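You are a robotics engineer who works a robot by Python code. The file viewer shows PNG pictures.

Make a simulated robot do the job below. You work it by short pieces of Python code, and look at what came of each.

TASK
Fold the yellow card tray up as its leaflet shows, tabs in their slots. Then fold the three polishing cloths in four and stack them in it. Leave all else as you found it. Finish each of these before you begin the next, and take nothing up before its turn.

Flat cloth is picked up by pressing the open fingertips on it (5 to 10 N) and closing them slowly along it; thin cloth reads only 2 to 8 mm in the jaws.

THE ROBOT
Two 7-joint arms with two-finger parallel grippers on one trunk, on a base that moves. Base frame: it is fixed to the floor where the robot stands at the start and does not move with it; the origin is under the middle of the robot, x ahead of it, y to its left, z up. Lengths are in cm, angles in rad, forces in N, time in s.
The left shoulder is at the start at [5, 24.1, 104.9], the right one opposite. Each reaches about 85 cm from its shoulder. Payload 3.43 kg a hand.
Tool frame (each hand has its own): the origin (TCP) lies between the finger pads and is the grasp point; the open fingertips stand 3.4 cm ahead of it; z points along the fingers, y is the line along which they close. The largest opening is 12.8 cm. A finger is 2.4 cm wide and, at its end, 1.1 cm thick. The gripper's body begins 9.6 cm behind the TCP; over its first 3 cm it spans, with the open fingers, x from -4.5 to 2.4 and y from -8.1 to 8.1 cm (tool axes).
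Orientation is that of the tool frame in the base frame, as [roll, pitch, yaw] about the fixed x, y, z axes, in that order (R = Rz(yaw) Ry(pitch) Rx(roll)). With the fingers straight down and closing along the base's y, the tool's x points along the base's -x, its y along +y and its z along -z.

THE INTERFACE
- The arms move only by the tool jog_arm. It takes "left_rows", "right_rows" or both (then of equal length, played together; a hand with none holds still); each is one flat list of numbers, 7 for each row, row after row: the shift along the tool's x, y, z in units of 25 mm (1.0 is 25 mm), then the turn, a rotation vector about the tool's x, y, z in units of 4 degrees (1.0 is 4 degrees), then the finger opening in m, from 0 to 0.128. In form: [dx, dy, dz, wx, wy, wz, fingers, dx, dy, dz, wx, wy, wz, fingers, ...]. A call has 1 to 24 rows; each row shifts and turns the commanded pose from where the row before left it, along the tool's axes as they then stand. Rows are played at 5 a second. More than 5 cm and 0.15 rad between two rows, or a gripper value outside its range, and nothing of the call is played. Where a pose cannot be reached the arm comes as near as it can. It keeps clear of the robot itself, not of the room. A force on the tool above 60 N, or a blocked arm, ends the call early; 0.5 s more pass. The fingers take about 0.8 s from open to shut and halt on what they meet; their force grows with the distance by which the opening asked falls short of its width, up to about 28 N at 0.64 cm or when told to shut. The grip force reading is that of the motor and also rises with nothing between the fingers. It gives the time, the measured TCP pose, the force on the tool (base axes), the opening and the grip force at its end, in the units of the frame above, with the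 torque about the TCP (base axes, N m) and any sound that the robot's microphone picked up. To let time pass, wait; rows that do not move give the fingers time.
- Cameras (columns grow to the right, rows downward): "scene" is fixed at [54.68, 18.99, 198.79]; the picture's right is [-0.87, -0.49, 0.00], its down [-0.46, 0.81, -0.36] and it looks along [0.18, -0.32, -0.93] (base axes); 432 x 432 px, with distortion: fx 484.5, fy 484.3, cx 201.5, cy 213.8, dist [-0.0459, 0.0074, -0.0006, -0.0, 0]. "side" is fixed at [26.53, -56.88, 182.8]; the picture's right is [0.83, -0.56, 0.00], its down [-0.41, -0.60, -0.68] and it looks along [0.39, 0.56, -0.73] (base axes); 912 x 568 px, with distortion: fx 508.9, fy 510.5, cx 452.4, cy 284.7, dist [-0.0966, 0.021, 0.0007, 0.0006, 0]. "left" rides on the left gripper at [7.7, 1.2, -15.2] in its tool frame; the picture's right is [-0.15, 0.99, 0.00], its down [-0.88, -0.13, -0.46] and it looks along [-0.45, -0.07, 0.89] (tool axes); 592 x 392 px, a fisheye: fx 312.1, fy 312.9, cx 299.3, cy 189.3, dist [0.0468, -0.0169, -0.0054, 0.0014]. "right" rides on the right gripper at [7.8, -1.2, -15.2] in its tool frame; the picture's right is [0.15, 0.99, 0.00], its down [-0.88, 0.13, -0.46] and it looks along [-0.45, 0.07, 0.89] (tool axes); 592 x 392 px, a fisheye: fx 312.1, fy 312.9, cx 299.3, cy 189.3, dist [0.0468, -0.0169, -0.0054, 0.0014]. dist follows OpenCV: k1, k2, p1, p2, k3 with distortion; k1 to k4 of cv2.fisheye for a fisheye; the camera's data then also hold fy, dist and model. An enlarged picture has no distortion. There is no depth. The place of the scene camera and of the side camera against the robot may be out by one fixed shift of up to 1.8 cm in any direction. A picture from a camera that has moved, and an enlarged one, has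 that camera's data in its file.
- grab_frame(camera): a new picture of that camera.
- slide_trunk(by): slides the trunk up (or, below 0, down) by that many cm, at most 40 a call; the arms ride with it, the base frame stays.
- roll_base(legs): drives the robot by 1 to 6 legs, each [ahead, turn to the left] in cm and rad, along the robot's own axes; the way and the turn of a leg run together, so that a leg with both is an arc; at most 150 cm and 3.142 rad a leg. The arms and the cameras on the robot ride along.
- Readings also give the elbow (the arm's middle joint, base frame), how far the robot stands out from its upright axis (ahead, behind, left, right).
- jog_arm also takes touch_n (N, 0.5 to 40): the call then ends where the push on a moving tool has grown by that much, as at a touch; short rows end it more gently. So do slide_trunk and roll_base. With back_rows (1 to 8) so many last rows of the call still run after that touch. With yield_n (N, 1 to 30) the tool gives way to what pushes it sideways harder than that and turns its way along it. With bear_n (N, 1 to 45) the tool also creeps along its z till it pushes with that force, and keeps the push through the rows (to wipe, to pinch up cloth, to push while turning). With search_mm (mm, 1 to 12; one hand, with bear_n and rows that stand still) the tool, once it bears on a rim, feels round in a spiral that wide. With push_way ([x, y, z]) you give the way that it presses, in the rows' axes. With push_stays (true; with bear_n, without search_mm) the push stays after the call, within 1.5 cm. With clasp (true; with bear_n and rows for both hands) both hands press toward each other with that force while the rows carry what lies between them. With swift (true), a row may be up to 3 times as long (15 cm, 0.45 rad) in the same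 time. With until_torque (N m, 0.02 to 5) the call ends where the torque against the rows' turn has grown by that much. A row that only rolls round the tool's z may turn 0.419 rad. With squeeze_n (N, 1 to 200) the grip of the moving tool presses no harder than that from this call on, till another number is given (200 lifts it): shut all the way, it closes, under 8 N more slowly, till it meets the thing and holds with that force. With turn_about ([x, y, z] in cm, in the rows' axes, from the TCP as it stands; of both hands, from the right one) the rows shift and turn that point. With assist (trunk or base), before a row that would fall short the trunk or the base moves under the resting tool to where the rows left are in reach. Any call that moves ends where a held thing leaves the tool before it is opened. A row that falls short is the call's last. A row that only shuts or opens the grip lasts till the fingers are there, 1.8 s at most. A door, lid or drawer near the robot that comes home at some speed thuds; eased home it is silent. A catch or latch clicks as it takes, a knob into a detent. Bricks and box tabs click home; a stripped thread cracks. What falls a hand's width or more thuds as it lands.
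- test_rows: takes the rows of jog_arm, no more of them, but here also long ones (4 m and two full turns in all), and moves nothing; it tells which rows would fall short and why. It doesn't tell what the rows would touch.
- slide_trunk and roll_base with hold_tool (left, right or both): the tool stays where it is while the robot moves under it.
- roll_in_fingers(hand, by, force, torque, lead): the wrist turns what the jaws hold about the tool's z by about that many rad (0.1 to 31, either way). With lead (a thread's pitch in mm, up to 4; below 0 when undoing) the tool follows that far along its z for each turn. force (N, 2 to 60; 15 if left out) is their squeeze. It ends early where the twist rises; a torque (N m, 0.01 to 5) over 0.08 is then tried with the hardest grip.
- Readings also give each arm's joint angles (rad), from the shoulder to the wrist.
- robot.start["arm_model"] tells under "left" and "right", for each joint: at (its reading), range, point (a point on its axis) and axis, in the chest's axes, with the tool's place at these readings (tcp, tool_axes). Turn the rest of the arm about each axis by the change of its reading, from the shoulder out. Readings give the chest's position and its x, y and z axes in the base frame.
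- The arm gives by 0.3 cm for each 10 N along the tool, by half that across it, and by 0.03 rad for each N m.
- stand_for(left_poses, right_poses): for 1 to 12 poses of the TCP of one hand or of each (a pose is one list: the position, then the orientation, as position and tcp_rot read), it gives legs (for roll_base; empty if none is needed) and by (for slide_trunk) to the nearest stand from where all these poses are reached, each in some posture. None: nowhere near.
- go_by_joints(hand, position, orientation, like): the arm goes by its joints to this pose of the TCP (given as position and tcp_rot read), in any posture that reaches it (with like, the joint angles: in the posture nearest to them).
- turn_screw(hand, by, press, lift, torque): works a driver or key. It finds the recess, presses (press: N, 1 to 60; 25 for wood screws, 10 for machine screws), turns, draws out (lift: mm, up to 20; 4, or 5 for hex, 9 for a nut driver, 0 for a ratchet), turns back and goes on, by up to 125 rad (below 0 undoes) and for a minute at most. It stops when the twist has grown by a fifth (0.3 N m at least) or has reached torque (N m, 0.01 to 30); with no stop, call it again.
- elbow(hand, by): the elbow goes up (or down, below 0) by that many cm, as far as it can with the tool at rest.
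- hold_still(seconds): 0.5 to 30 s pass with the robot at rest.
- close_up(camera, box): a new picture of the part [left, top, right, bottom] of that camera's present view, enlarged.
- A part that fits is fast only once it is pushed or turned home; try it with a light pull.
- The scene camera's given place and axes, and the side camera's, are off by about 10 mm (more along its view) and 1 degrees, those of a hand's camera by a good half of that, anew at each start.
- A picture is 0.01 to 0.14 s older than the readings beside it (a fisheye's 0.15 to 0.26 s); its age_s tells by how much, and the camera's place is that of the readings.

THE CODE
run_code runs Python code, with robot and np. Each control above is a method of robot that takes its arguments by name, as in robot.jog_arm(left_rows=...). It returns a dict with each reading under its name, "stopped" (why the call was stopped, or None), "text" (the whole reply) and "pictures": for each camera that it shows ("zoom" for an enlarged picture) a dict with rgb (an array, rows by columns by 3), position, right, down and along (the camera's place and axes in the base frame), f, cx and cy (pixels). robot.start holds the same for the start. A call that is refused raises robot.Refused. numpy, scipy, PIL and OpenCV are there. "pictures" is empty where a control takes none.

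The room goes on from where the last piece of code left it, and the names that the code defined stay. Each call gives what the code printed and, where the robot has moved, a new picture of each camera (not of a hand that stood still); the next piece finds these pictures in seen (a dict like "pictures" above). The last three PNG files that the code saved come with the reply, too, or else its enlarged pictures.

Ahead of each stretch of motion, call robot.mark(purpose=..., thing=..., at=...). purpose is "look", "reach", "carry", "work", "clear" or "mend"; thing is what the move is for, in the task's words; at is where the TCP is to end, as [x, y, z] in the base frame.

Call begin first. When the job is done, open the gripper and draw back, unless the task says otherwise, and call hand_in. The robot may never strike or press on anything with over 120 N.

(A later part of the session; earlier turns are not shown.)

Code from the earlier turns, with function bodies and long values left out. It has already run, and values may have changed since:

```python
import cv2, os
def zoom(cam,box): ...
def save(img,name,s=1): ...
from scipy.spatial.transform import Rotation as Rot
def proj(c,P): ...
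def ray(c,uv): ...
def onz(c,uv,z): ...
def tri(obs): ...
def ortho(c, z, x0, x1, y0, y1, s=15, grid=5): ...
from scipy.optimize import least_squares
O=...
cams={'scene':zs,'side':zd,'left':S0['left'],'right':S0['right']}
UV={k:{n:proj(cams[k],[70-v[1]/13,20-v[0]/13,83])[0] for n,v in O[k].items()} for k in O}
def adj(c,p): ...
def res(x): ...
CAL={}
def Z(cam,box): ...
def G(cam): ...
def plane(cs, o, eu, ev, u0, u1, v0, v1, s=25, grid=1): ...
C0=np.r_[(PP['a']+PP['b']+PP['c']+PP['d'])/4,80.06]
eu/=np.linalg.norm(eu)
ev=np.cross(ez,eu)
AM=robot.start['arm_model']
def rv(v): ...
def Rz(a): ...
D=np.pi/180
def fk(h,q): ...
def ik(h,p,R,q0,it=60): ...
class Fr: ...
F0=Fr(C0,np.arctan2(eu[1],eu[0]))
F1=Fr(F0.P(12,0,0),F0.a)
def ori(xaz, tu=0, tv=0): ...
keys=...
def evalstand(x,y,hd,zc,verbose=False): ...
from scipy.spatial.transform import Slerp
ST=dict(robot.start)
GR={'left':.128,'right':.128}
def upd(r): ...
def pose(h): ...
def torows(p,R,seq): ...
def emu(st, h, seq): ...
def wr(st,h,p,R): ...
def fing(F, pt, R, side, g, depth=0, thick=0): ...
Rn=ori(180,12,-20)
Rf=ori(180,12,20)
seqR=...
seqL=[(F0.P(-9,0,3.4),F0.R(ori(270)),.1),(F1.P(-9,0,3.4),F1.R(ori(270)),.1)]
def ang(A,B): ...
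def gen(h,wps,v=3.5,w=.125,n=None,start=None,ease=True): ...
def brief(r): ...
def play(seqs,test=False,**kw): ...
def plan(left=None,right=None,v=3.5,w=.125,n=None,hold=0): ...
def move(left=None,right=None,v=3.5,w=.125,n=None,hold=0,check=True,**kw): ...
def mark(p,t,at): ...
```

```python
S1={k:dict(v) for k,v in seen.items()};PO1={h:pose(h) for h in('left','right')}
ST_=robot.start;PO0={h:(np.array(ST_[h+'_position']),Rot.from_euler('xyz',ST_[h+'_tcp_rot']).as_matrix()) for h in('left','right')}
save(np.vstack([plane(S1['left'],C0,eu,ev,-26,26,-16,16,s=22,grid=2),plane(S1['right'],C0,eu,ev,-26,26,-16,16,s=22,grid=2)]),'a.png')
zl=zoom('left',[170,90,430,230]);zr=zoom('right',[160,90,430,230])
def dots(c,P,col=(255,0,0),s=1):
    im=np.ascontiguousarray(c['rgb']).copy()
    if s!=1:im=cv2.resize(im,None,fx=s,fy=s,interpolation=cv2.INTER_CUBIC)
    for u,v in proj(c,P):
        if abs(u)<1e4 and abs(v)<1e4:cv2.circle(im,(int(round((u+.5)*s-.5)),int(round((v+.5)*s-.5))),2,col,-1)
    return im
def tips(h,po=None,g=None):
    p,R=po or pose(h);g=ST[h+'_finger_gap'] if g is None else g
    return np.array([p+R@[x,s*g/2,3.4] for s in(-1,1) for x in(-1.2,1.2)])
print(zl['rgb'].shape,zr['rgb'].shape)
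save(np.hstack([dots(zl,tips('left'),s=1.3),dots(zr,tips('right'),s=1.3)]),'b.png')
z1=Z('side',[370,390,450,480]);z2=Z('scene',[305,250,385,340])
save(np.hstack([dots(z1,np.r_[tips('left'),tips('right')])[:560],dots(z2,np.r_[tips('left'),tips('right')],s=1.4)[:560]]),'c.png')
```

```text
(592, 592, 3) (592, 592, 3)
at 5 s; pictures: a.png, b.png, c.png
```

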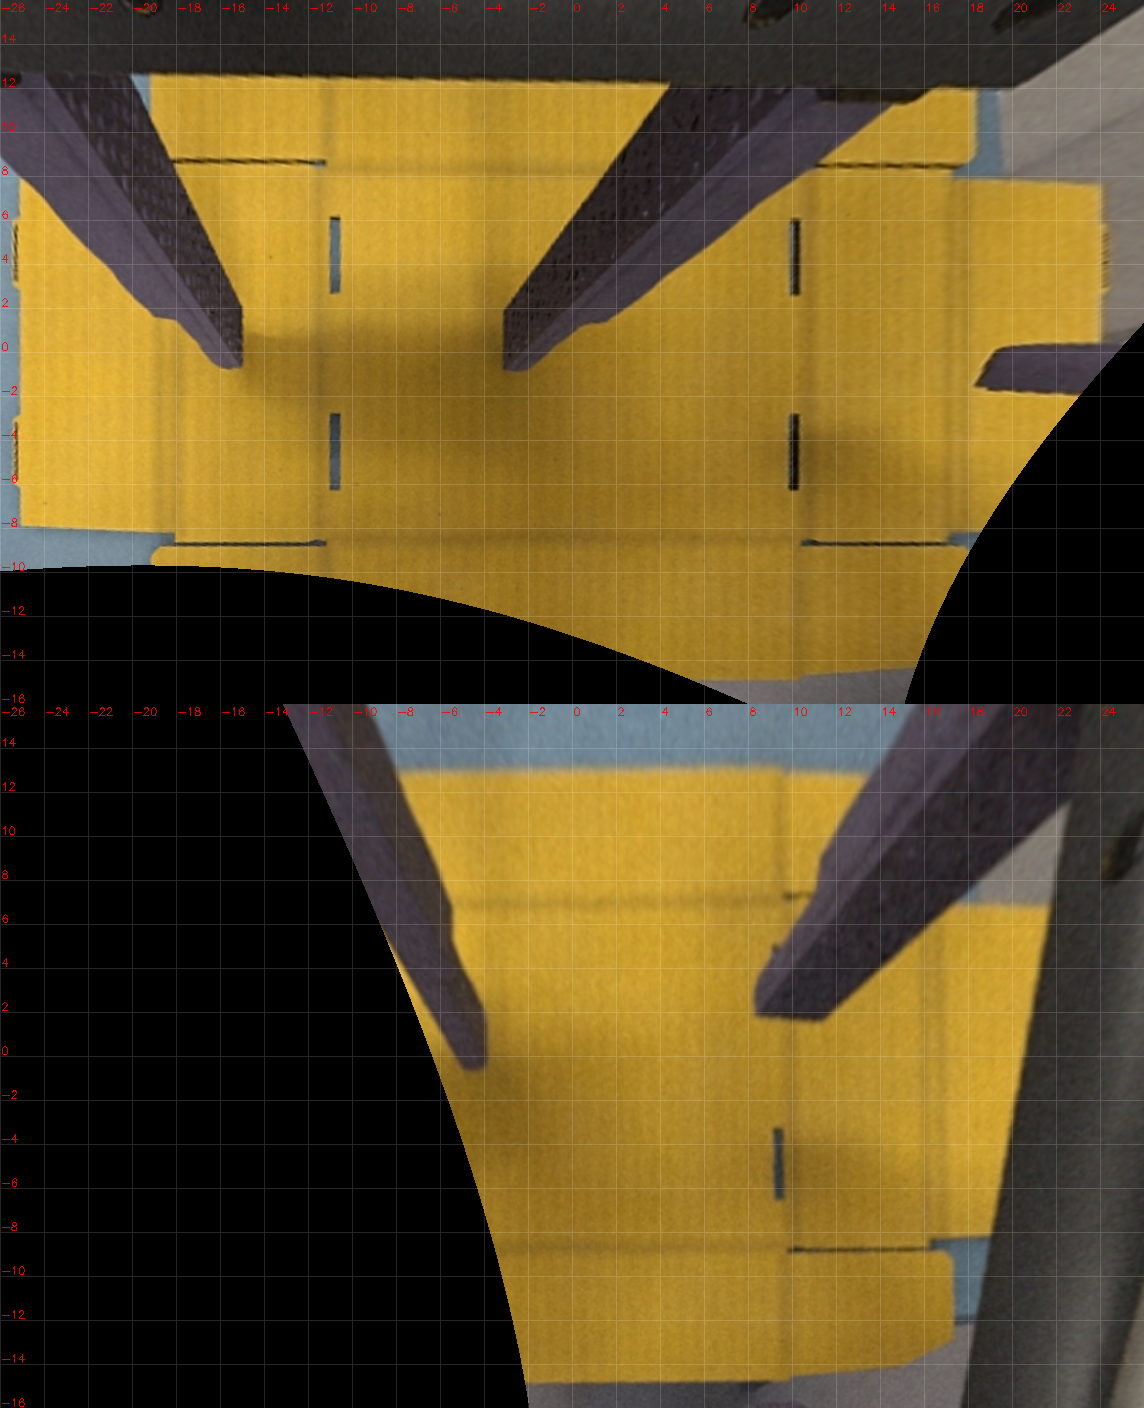

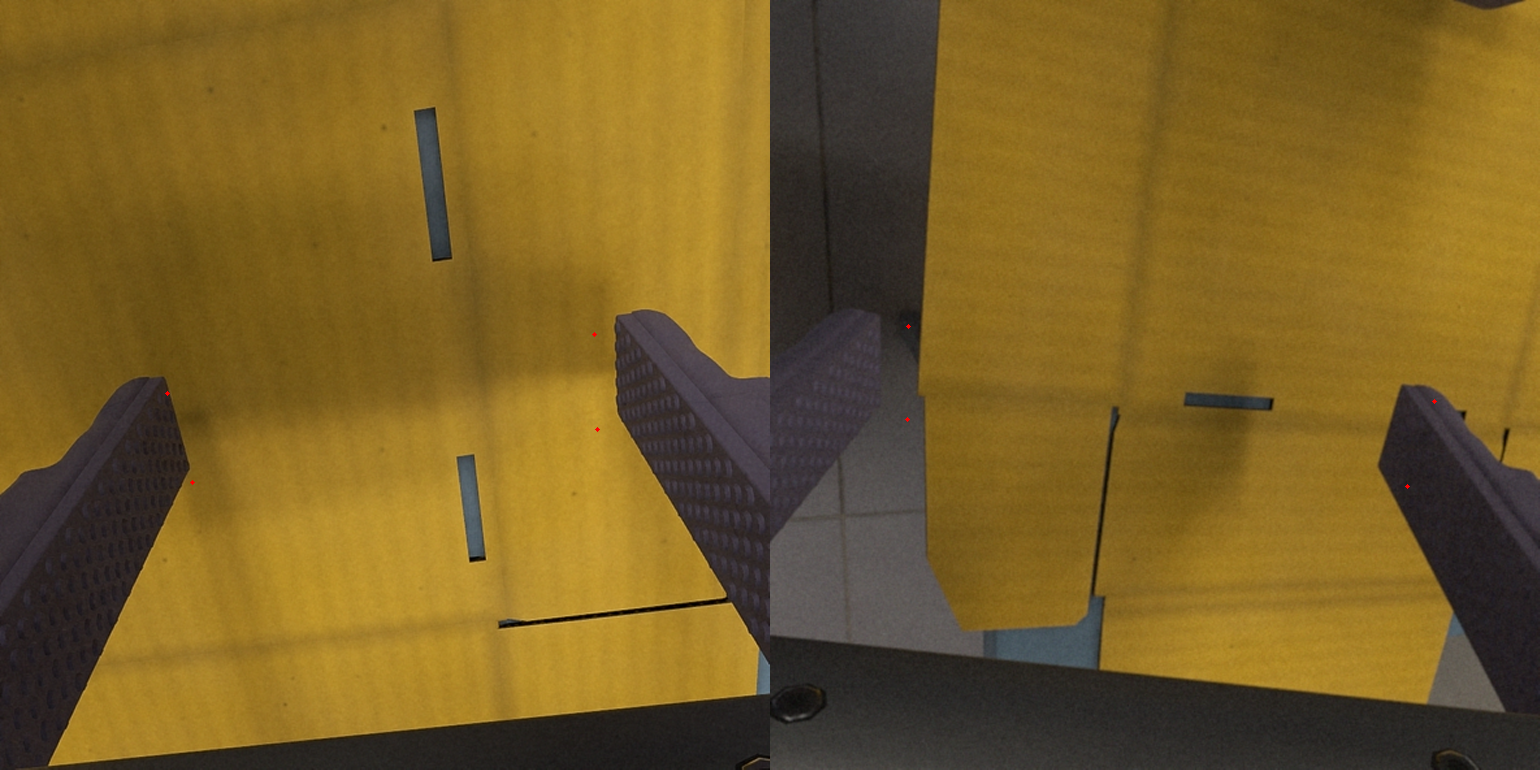

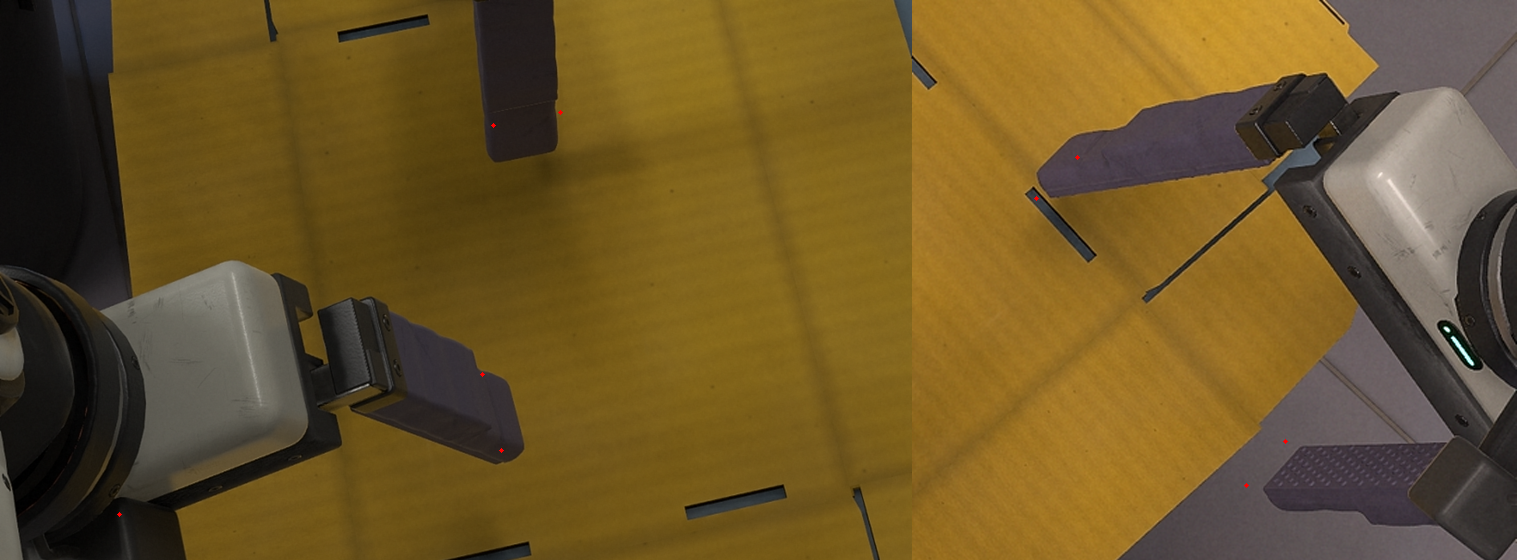

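```python
def adjh(c,p,R):  # offset p given in the tool frame
    return adj(c,np.r_[R@p[:3],R@p[3:]])
def pp(c,col,row): return proj(c,C0+(-26+col/22)*eu+(16-row/22)*ev)[0]
def un(uv,s,off=0): return np.array([(uv[0]-off+.5)/s-.5,(uv[1]+.5)/s-.5])
def raw(c,k): # undo the first calibration
    p=CAL[k];c=dict(c);R=rv(p[3:]).T;c['position']=c['position']-p[:3]
    for kk in('right','down','along'):c[kk]=R@c[kk]
    return c
OBS=[]
for k in O:
    for n,uv in UV[k].items():OBS.append((k,cams[k],PO0[k][1] if k in PO0 else None,n,uv,.08 if k in('scene','side') else .12))
for n,v in dict(A=(335,255),B=(335,452),C=(795,257),D=(794,452),a=(326,164),b=(326,543),d=(802,543),q=(21,526),r=(1102,185)).items():OBS.append(('left',S1['left'],PO1['left'][1],n,pp(S1['left'],*v),.08))
for n,v in dict(D=(779,460),c=(785,192),d=(787,546),wn=(790,677),wf=(783,62)).items():OBS.append(('right',S1['right'],PO1['right'][1],n,pp(S1['right'],*v),.08))
for n,v in dict(B=(433,184),A=(471,508),a=(500,625)).items():OBS.append(('left',zl,PO1['left'][1],n,un(v,1.3),.04))
for n,v in dict(D=(1229,401),d=(1116,408),wn=(919,393),c=(1507,429)).items():OBS.append(('right',zr,PO1['right'][1],n,un(v,1.3,770),.04))
for P,v in zip(tips('left'),[(189,468),(163,377),(619,411),(616,316)]):OBS.append(('left',zl,PO1['left'][1],P,un(v,1.3),.05))
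for P,v in zip(tips('right'),[(879,406),(880,316),(1379,465),(1402,386)]):OBS.append(('right',zr,PO1['right'][1],P,un(v,1.3,770),.05))
z2r=raw(z2,'scene');z1r=raw(z1,'side');tr=tips('right')
for P,v in [(tr[0],(1299,447)),(tr[1],(1263,488)),(tr[3],(1052,196))]:OBS.append(('scene',z2r,None,P,un(v,1.4,912),.1))
for n,v in dict(C=(1061,224),d=(1144,299),wn=(1262,431)).items():
    pass
OBS.append(('scene',z2r,None,'D',un((1061,224),1.4,912),.04));OBS.append(('scene',z2r,None,'d',un((1144,299),1.4,912),.05));OBS.append(('scene',z2r,None,'wn',un((1262,431),1.4,912),.05))
pl,Rl=PO1['left'];OBS.append(('side',z1r,None,pl+Rl@[0,-5.9,3.4],np.array([523,157.]),.15))
pr,Rr=PO1['right'];OBS.append(('side',z1r,None,pr+Rr@[-1.2,6.9,3.4],np.array([514,458.]),.2))
for n,v in dict(B=(383,28),C=(736,502),c=(857,489),b=(273,41)).items():OBS.append(('side',z1r,None,n,np.array(v,float),.05))
SG=dict(A=(0,-1,1),B=(0,-1,-1),C=(0,1,1),D=(0,1,-1),a=(1,-1,1),b=(1,-1,-1),c=(1,1,1),d=(1,1,-1),p=(2,-1,1),q=(2,-1,-1),r=(2,1,1),s=(2,1,-1),wn=(3,1,-1),wf=(3,1,1))
KS=['scene','side','left','right']
def res2(x):
    r=[];sh=x[24:27];F=Fr(x[27:30],x[30]);shp=x[31:].reshape(4,2)
    for i,k in enumerate(KS):
        p=x[6*i:6*i+6];r+=list(p[:3]/(.6 if i<2 else .35))+list(p[3:]/(.01 if i<2 else .006))
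    for k,c,R,n,uv,sg in OBS:
        i=KS.index(k);p=x[6*i:6*i+6].copy()
        if i<2:p[:3]+=sh;c=adj(c,p)
        else:c=adjh(c,p,R)
        if isinstance(n,str):j,a,b=SG[n];P=F.P(a*shp[j,0],b*shp[j,1],0)
        else:P=n
        r+=list(np.cross(ray(c,uv)[0],P-c['position'])/sg)
    return np.array(r+list(sh/.9)+([(x[29]-ZT)/.08] if 'ZT' in globals() else []))
x0=np.r_[np.zeros(27),C0,F0.a,10.2,4.3,10.6,8.35,23.9,7.6,10.6,14.45]
s=least_squares(res2,x0,loss='soft_l1');print(s.cost,s.x[24:31].round(3),s.x[31:].round(2));print(s.x[:24].reshape(4,6).round(3))
print(np.sqrt(np.diag(np.linalg.inv(s.jac.T@s.jac)))[27:31])
e=np.linalg.norm(s.fun[24:24+3*len(OBS)].reshape(-1,3),axis=1);print([(o[0],o[3] if isinstance(o[3],str) else 'tip',round(a,1)) for o,a in zip(OBS,e) if a>1.8])
```

```text
33.85967309159754 [  0.768   0.639  -0.152  52.126 -10.508  80.098  -1.939] [10.13  4.31 10.55  8.32 23.81  7.52 10.47 14.42]
[[ 0.353  0.172  0.002  0.005 -0.009  0.006]
 [-0.045  0.066 -0.07  -0.01  -0.004  0.003]
 [-0.731 -0.11   0.775  0.009  0.002 -0.001]
 [-0.148  0.566 -0.36  -0.011 -0.     0.007]]
[0.04273062 0.0321618  0.10591822 0.00203884]
[('right', 'wn', np.float64(2.2)), ('left', 'tip', np.float64(2.0))]
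at 5 s; pictures: none, as the robot has not moved
```

```python
def setcal(x):
    global HC
    HC={}
    for i,k in enumerate(KS):
        p=x[6*i:6*i+6].copy()
        if i<2:p[:3]+=x[24:27];CAL[k]=p
        else:HC[k]=p
def cal(k,c): return adj(c,CAL[k]) if k in('scene','side') else adjh(c,HC[k],pose(k)[1])
def Z(cam,box): return cal(cam,zoom(cam,box))
def G(cam): return cal(cam,robot.grab_frame(camera=cam)['pictures'][cam])
BA1=s.x.copy();setcal(BA1)
F0=Fr(BA1[27:30],BA1[30]);F1=Fr(F0.P(12,0,0),F0.a)
mark('work','hold the yellow card tray down',F0.P(-9,0,3.4))
p,R=pose('left');t=F0.P(-9,0,3.4+1.0)
seq=gen('left',[(t,F0.R(ori(270)),.1)],v=.7);seq+=[seq[-1]]*6
r=play({'left':seq},bear_n=12,push_stays=True)
print(F0.inv(pose('left')[0]))
```

```text
t 7.3 stopped: None
  left [55.25, -2.19, 83.67] [-3.14, -0.002, 2.773] F [-3.5, -2.6, 12.5] gap 9.96 0.1 q [1.759, 0.248, -1.775, 1.372, -1.356, 1.457, -2.295]
  right [38.49, -15.73, 88.55] [2.782, -0.194, 1.278] F [-1.8, 3.1, -0.9] gap 12.81 0.0 q [-0.665, 2.562, 0.922, 2.454, -1.567, 0.913, 0.4]
  > left joints allow a turn about the tool's z of: [0.698, -5.585]
[-8.88498063 -0.07700298  3.57195683]
at 7 s; pictures: scene, left, side
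```

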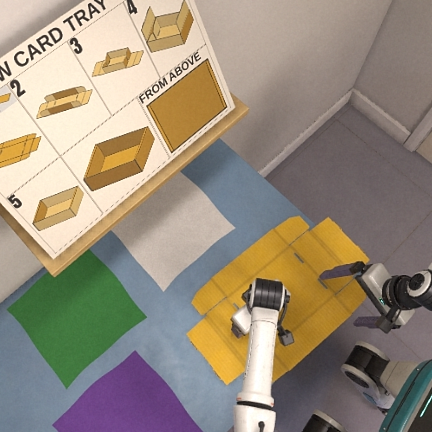

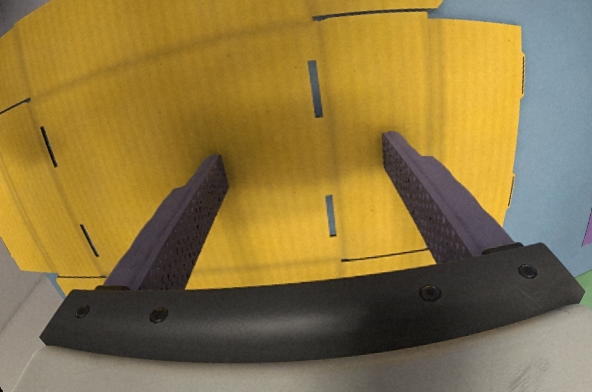

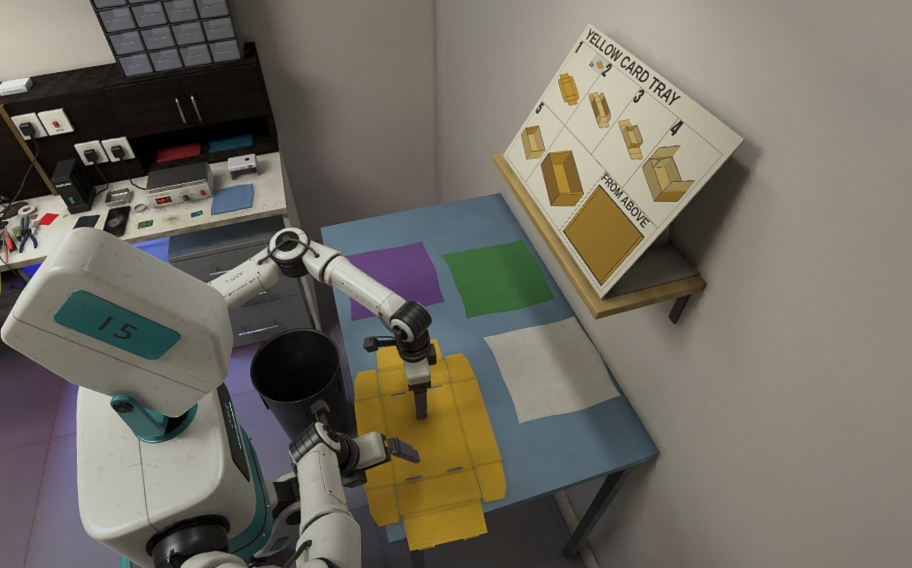

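```python
F0=Fr([52.13,-10.51,80.2],F0.a);F1=Fr(F0.P(12,0,0),F0.a)
def wallwp(F,sg,u,th,R,g,d=1.6,H=6.3,hv=8.15,v=1.1):
    # sg=-1 near wall, +1 far wall; the finger on side sg pushes on the wall's outer face
    phi=np.degrees(np.arctan2(-R[1,2]*sg,-R[2,2]));t=th*D
    r,dep=(H,d) if th<90-phi else (H-d,0)
    pt=(u,sg*(hv+r*np.cos(t)+.15*np.sin(t)),r*np.sin(t)-.15*np.cos(t))
    side=int(np.sign(R[1,1]*sg))
    return fing(F,pt,R,side,g,dep)+(v,)
Rn=ori(180,15,-20)
wp=[fing(F0,(9.2,-15.1,-.9),Rn,-1,.128,1.6)+(2.2,),fing(F0,(9.2,-14.5,-1.1),Rn,-1,.128,1.6)+(.8,)]+[wallwp(F0,-1,9.2,t,Rn,.128) for t in range(0,121,10)]
wp+=[wallwp(F0,-1,9.2,t,Rn,.128,v=1.5) for t in (110,100,90,80)]
mark('work','fold up the near wall of the yellow card tray',wp[14][0])
r=move(right=wp)
```

```text
19 rows: every row is in reach
t 11.7 stopped: None
  left [55.52, -2.06, 83.67] [-3.14, 0.007, 2.785] F [3.9, -0.9, 12.8] gap 9.99 0.0 q [1.759, 0.253, -1.777, 1.377, -1.363, 1.449, -2.285]
  right [44.56, -18.4, 90.06] [2.78, -0.25, 1.292] F [0.2, 1.2, 1.7] gap 12.81 0.1 q [-0.789, 2.393, 0.963, 2.276, -1.545, 0.963, 0.099]
  > right joints allow a turn about the tool's z of: [2.967, -2.967]
at 12 s; pictures: scene, right, side
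```

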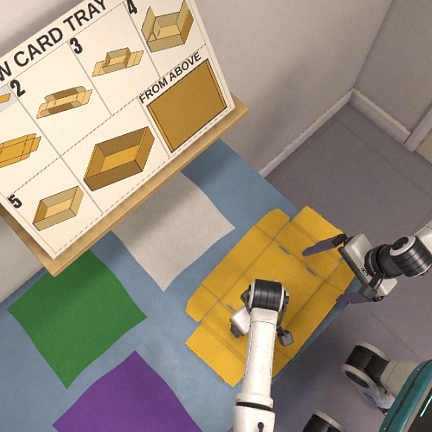

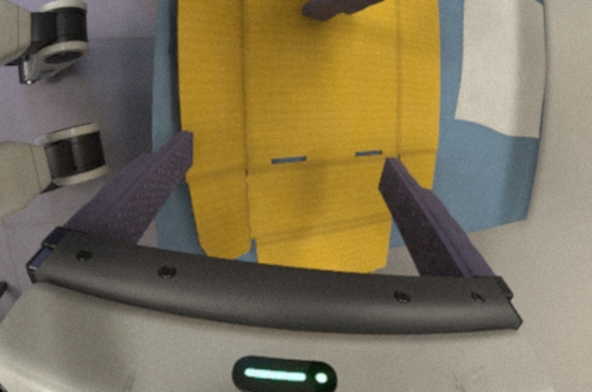

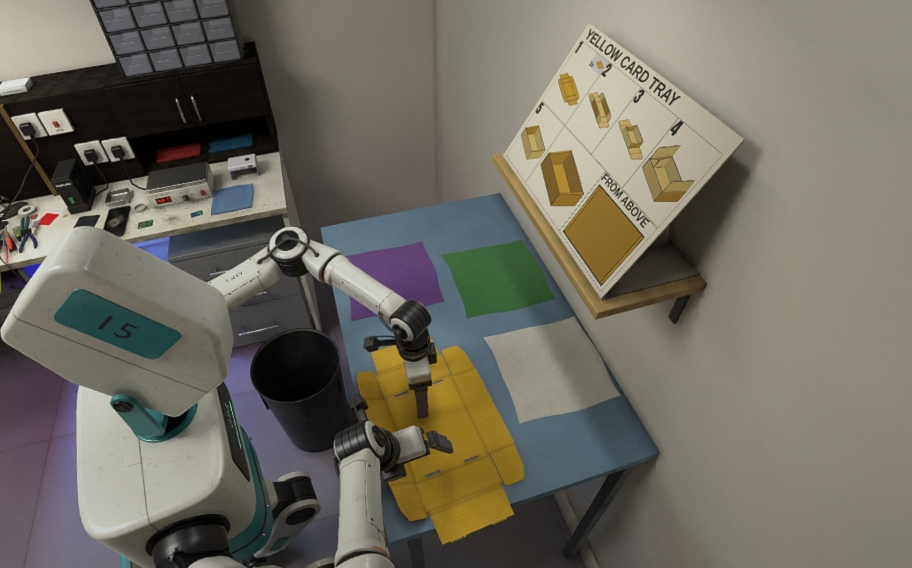

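```python
save(Z('side',[340,330,540,550]),'a.png',1.4)
save(Z('scene',[180,195,380,395]),'b.png',2)
save(np.hstack([cv2.resize(G('left')['rgb'],None,fx=1.4,fy=1.4),cv2.resize(Z('right',[120,60,460,300])['rgb'],(549,549))]),'c.png')
```

```text
at 12 s; pictures: a.png, b.png, c.png
```

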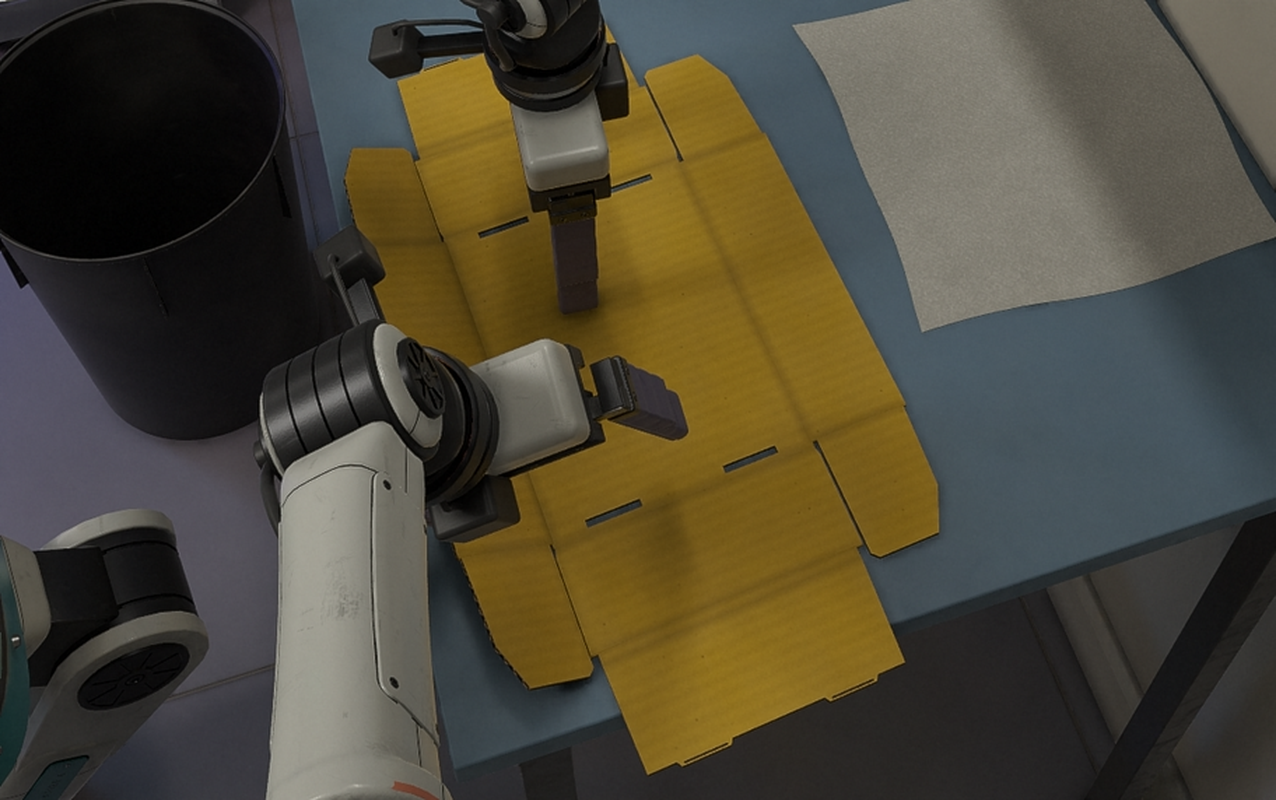

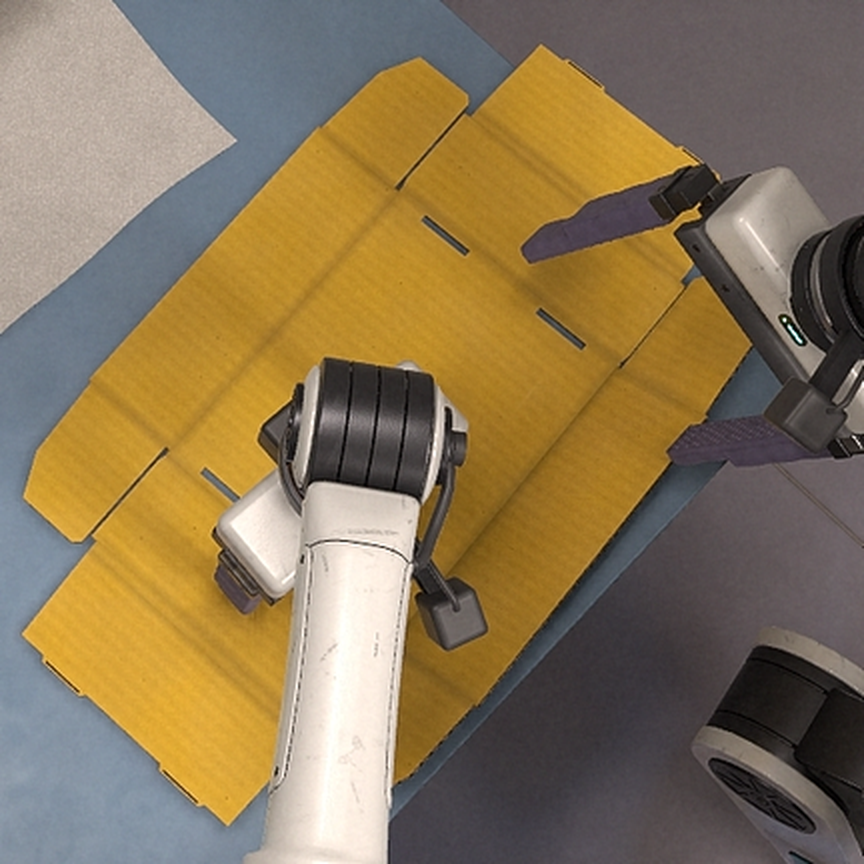

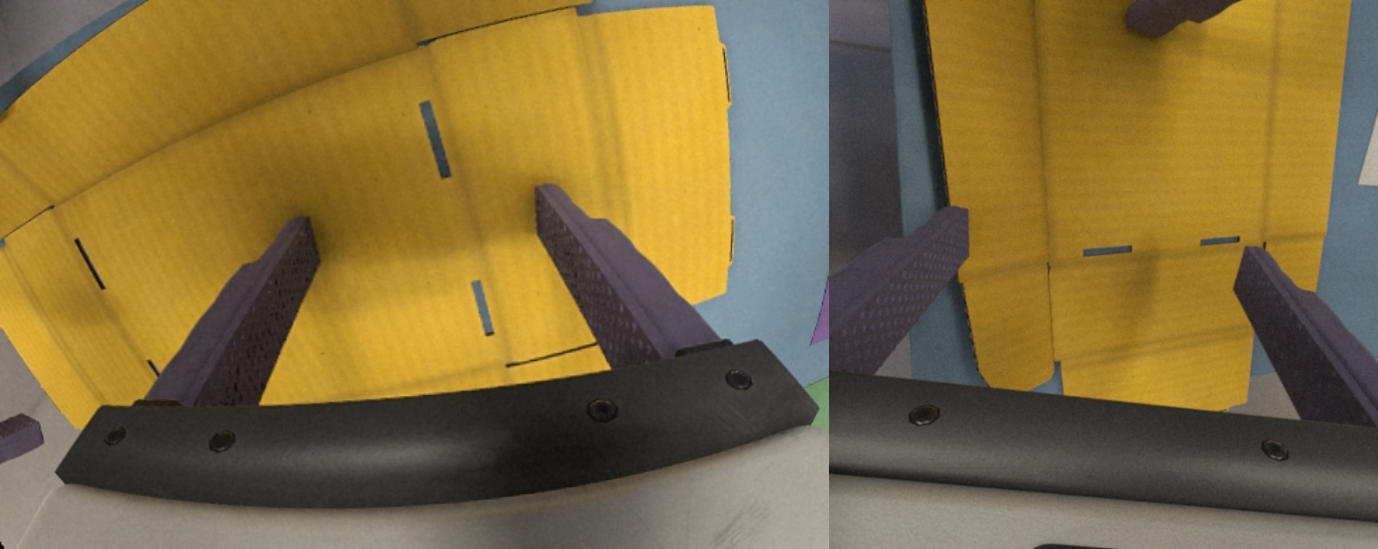

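```python
BX=dict(x=0,y=0,z=80.2,a=0,n=0,f=0,nr=0,fr=0,nl=0,fl=0,r1=0,r2=0,r3=0,l1=0,l2=0,l3=0)
HU,HV,HE,HW=10.8,8.12,10.48,6.3
def bpt(B,part,a,b):
    # part coordinates: floor (u,v); wall (u,height); ear (length,height); end panels (along,v)
    if part=='floor':p=[a,b,0]
    elif part in('n','f'):
        sg=1 if part=='f' else -1;t=B[part]*D;p=[a,sg*(HV+b*np.cos(t)),b*np.sin(t)]
    elif part in('nr','fr','nl','fl'):
        sg=1 if part[0]=='f' else -1;su=1 if part[1]=='r' else -1;t=B[part[0]]*D;e=B[part]*D;k=a*np.sin(e)
        p=[su*(HE+a*np.cos(e)),sg*(HV+b*np.cos(t)-k*np.sin(t)),b*np.sin(t)+k*np.cos(t)]
    else:
        su=1 if part[0]=='r' else -1;i=int(part[1]);L=[6.33,.65,6.03];u,w,t=HU,0,0
        for j in range(i):
            t+=B[part[0]+str(j+1)]*D;l=a if j==i-1 else L[j];u+=l*np.cos(t);w+=l*np.sin(t)
        p=[su*u,b,w]
    return Fr([B['x'],B['y'],B['z']],B['a']).P(p)
def outline(B):
    out=[[('floor',a,b) for a,b in((-HU,-HV),(HU,-HV),(HU,HV),(-HU,HV))]]
    for a in(-1,1):
        for b in(-1,1):out.append([('floor',a*x,b*y) for x,y in((9.9,2.62),(10.36,2.62),(10.36,6),(9.9,6))])
    for w in'nf':
        out.append([(w,a,b) for a,b in((-HE,0),(HE,0),(HE,HW),(-HE,HW))])
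        for e in'rl':out.append([(w+e,a,b) for a,b in((0,.35),(7.25,.35),(7.65,.75),(7.65,4.5),(5.2,5.72),(0,6.1))])
    for e in'rl':
        out.append([(e+'1',a,b) for a,b in((0,-8.27),(6.33,-8.27),(6.33,8.27),(0,8.27))])
        out.append([(e+'3',a,b) for a,b in((0,-7.85),(6.03,-7.55),(6.03,-5.9),(6.33,-5.7),(6.33,-2.9),(6.03,-2.7),(6.03,2.7),(6.33,2.9),(6.33,5.7),(6.03,5.9),(6.03,7.55),(0,7.85))])
    return [np.array([bpt(B,*q) for q in o]) for o in out]
def over(c,B,s=1,col=(255,0,0)):
    im=cv2.resize(np.ascontiguousarray(c['rgb']),None,fx=s,fy=s,interpolation=cv2.INTER_CUBIC)
    for o in outline(B):
        P=np.concatenate([np.linspace(a,b,8) for a,b in zip(o,np.roll(o,-1,0))]);uv=(proj(c,P)+.5)*s-.5
        if np.abs(uv).max()<2e4:cv2.polylines(im,[(uv*8).round().astype(np.int32)],True,col,1,cv2.LINE_AA,3)
    return im
def fitB(B,free,obs):
    def rs(x):
        b=dict(B);b.update(zip(free,x));return np.concatenate([np.cross(ray(c,uv)[0],bpt(b,*q)-c['position']) for c,uv,q in obs])
    s=least_squares(rs,[B[k] for k in free]);b=dict(B);b.update(zip(free,map(float,s.x)))
    print({k:round(b[k],3) for k in free},np.linalg.norm(s.fun.reshape(-1,3),axis=1).round(2));return b
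def FB(B): return Fr([B['x'],B['y'],B['z']],B['a'])
za=Z('side',[340,330,540,550]);zb=Z('scene',[180,195,380,395])
SL=dict(A=('floor',-10.13,4.31),B=('floor',-10.13,-4.31),C=('floor',10.13,4.31),D=('floor',10.13,-4.31))
BX.update(x=52,y=-10,a=F0.a,n=30)
BX=fitB(BX,['x','y','a','n','nr','nl'],[(za,un((503,227),1.4),SL['B']),(za,un((750,459),1.4),SL['C']),(za,un((613,513),1.4),SL['D']),(zb,un((445,235),2),SL['C']),(zb,un((561,329),2),SL['D']),
 (za,un((529,688),1.4),('nr',7.65,4.5)),(za,un((351,149),1.4),('nl',7.65,4.5)),(zb,un((709,418),2),('n',HE,HW)),(zb,un((475,708),2),('n',-HE,HW))])
print((BX['a']-F0.a)/D,F0.inv([BX['x'],BX['y'],80.2]))
save(over(za,BX,1.4),'a.png');save(over(zb,BX,2),'b.png')
print(FB(BX).inv(tips('right')).round(2),FB(BX).inv(tips('left')).round(2))
```

```text
{'x': 54.577, 'y': -10.705, 'a': -1.783, 'n': 29.83, 'nr': -0.117, 'nl': -1.357} [0.08 0.01 0.03 0.05 0.02 0.02 0.04 0.04 0.1 ]
8.94315618187987 [-0.69829173  2.3537024   0.        ]
[[  9.13 -12.94   4.29]
 [  6.8  -12.78   4.88]
 [ 11.04  -1.06   8.68]
 [  8.72  -0.9    9.27]] [[ -3.53  -0.41   0.09]
 [ -3.87  -2.78   0.07]
 [-13.41   1.03   0.07]
 [-13.76  -1.34   0.05]]
at 12 s; pictures: a.png, b.png
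```

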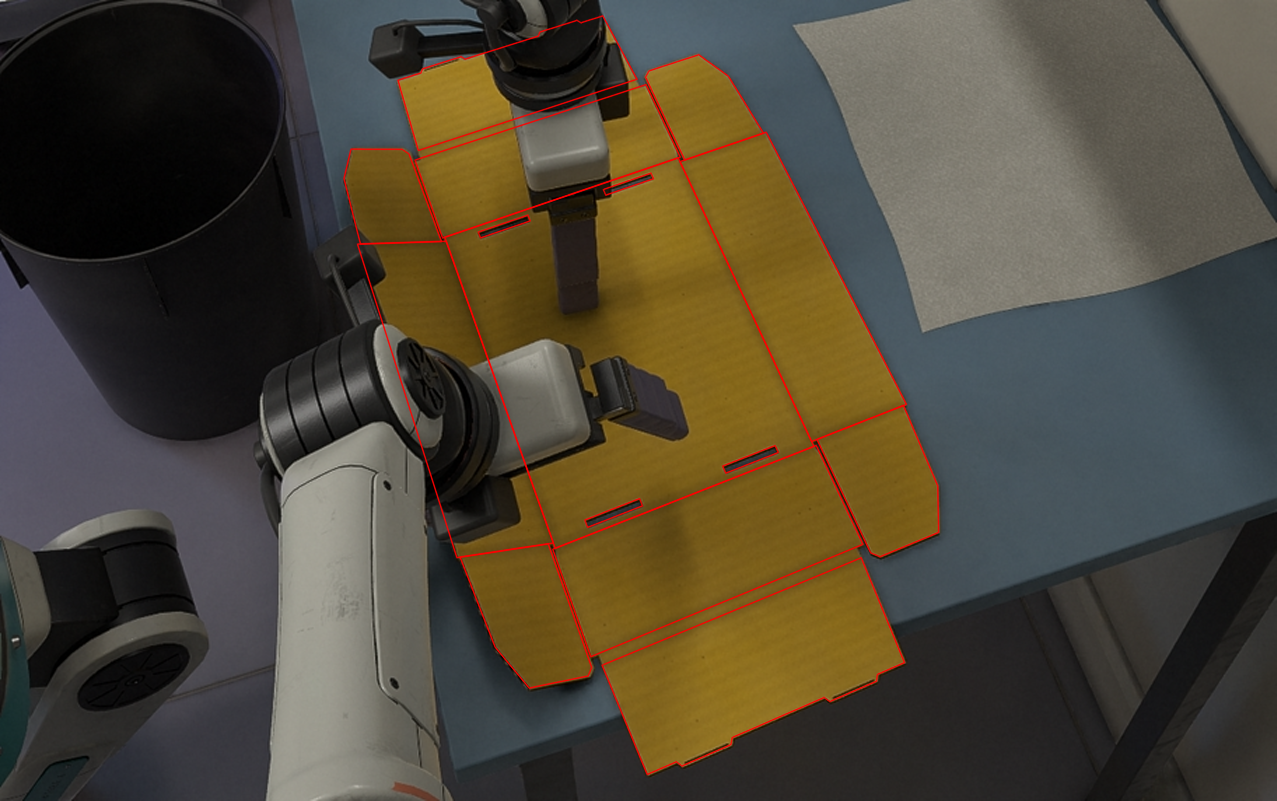

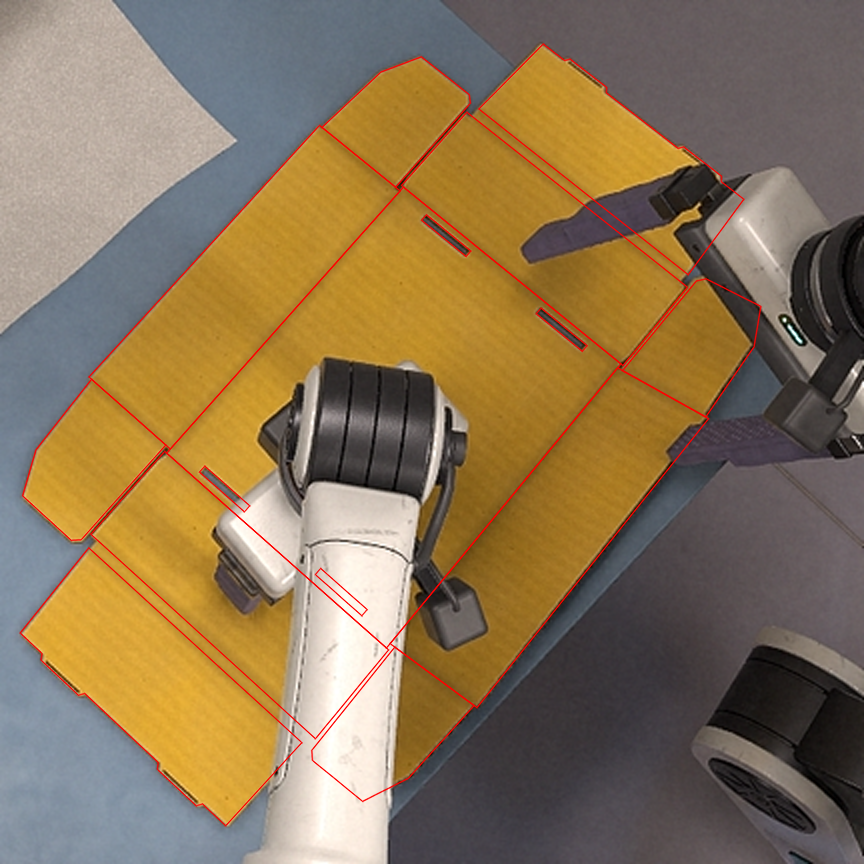

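```python
print(ST['left_torque'])
F=FB(BX);pl,Rl=pose('left');pr,Rr=pose('right');Rn=ori(180,15,-20)
mark('mend','hold the yellow card tray down more firmly',F.P(-7.5,0,3.4))
r=move(left=[(pl+[0,0,1.0],Rl,.1,.8),(F.P(-7.5,0,4.3),F.R(ori(270)),.1,1.2)],right=[fing(F,(8.5,-15.2,5.3),Rn,-1,.128,1.3)+(1.6,),fing(F,(8.5,-14.6,2.6),Rn,-1,.128,1.3)+(1.6,)])
p,R=pose('left');seq=[(F.P(-7.5,0,3.9),F.R(ori(270)),.1)]*8
r=play({'left':seq},bear_n=26,push_stays=True)
```

```text
[0.43, 0.16, 0.12]
4 rows: every row is in reach
t 13.0 stopped: None
  left [55.99, -3.42, 83.81] [3.135, -0.005, 2.92] F [0.6, -0.9, 1.6] gap 9.99 0.0 q [1.758, 0.194, -1.777, 1.297, -1.346, 1.468, -2.169]
  right [43.68, -17.6, 86.82] [2.787, -0.243, 1.445] F [-1.7, 2.7, 1.7] gap 12.81 0.0 q [-0.855, 2.386, 0.918, 2.307, -1.627, 0.878, -0.007]
  > left joints allow a turn about the tool's z of: [0.698, -5.411]
  > right joints allow a turn about the tool's z of: [2.967, -2.967]
t 14.7 stopped: None
  left [56.06, -3.35, 83.66] [-3.14, 0.0, 2.929] F [-5.5, 3.4, 25.4] gap 9.99 0.0 q [1.749, 0.199, -1.775, 1.295, -1.353, 1.459, -2.168]
  right [43.5, -17.56, 86.94] [2.784, -0.243, 1.445] F [-0.7, 3.3, 2.3] gap 12.81 0.1 q [-0.855, 2.386, 0.918, 2.307, -1.628, 0.878, -0.005]
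  > left joints allow a turn about the tool's z of: [0.698, -5.411]
at 15 s; pictures: scene, right, left, side
```

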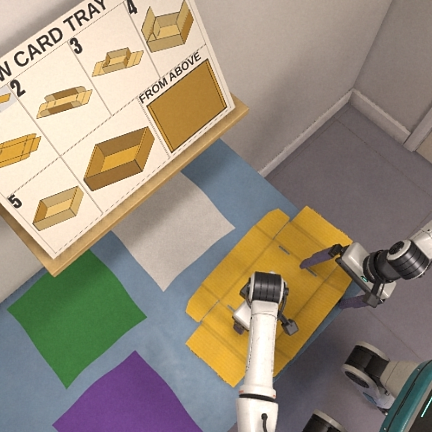

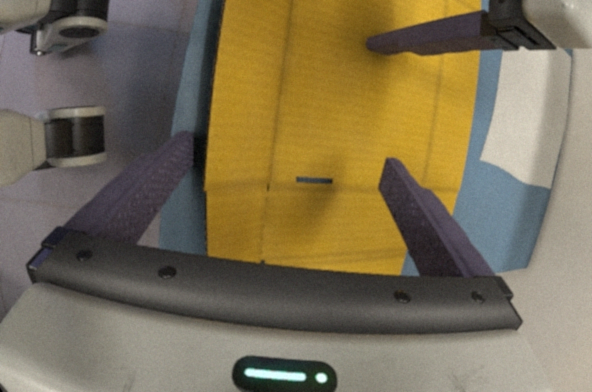

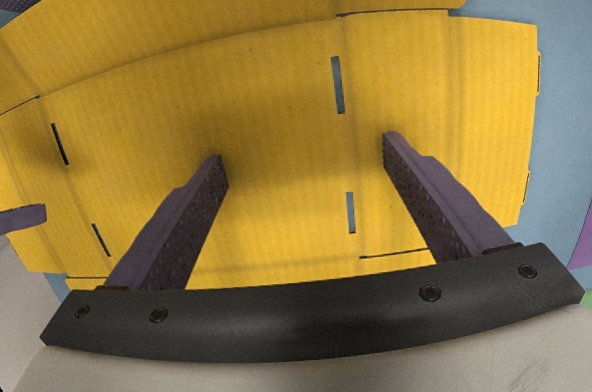

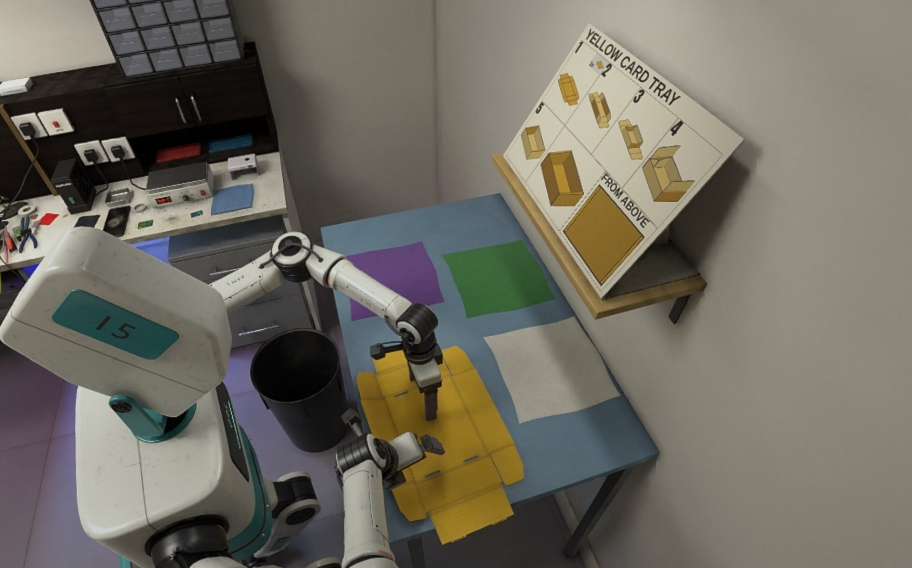

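```python
def look(B,side=[340,330,540,550],scene=[180,195,380,395],hand=None):
    global za,zb,zc
    za=Z('side',side);zb=Z('scene',scene);save(over(za,B,1.4),'a.png');save(over(zb,B,2),'b.png')
    if hand: zc=G(hand) if isinstance(hand,str) else Z(*hand);save(over(zc,B,2),'c.png')
wp=[wallwp(F,-1,8.5,t,Rn,.128,d=1.3,v=.9) for t in list(range(28,139,10))]
mark('work','fold up the near wall of the yellow card tray',wp[-1][0])
r=move(right=wp)
b=dict(BX,n=138);look(b,hand='right');print(ST['left_torque'],ST['right_torque'])
```

```text
14 rows: every row is in reach
t 17.9 stopped: None
  left [56.18, -3.47, 83.66] [-3.14, 0.005, 2.944] F [-0.9, -0.2, 26.1] gap 9.99 0.0 q [1.751, 0.197, -1.775, 1.293, -1.354, 1.457, -2.152]
  right [52.92, -19.86, 89.28] [2.784, -0.25, 1.45] F [-2.7, 2.9, 4.5] gap 12.81 0.0 q [-0.934, 2.44, 0.965, 1.936, -1.398, 0.89, -0.391]
  > right joints allow a turn about the tool's z of: [3.316, -2.618]
[0.6, -0.08, 0.35] [-0.44, 0.2, -0.22]
at 18 s; pictures: scene, right, side, a.png, b.png, c.png
```

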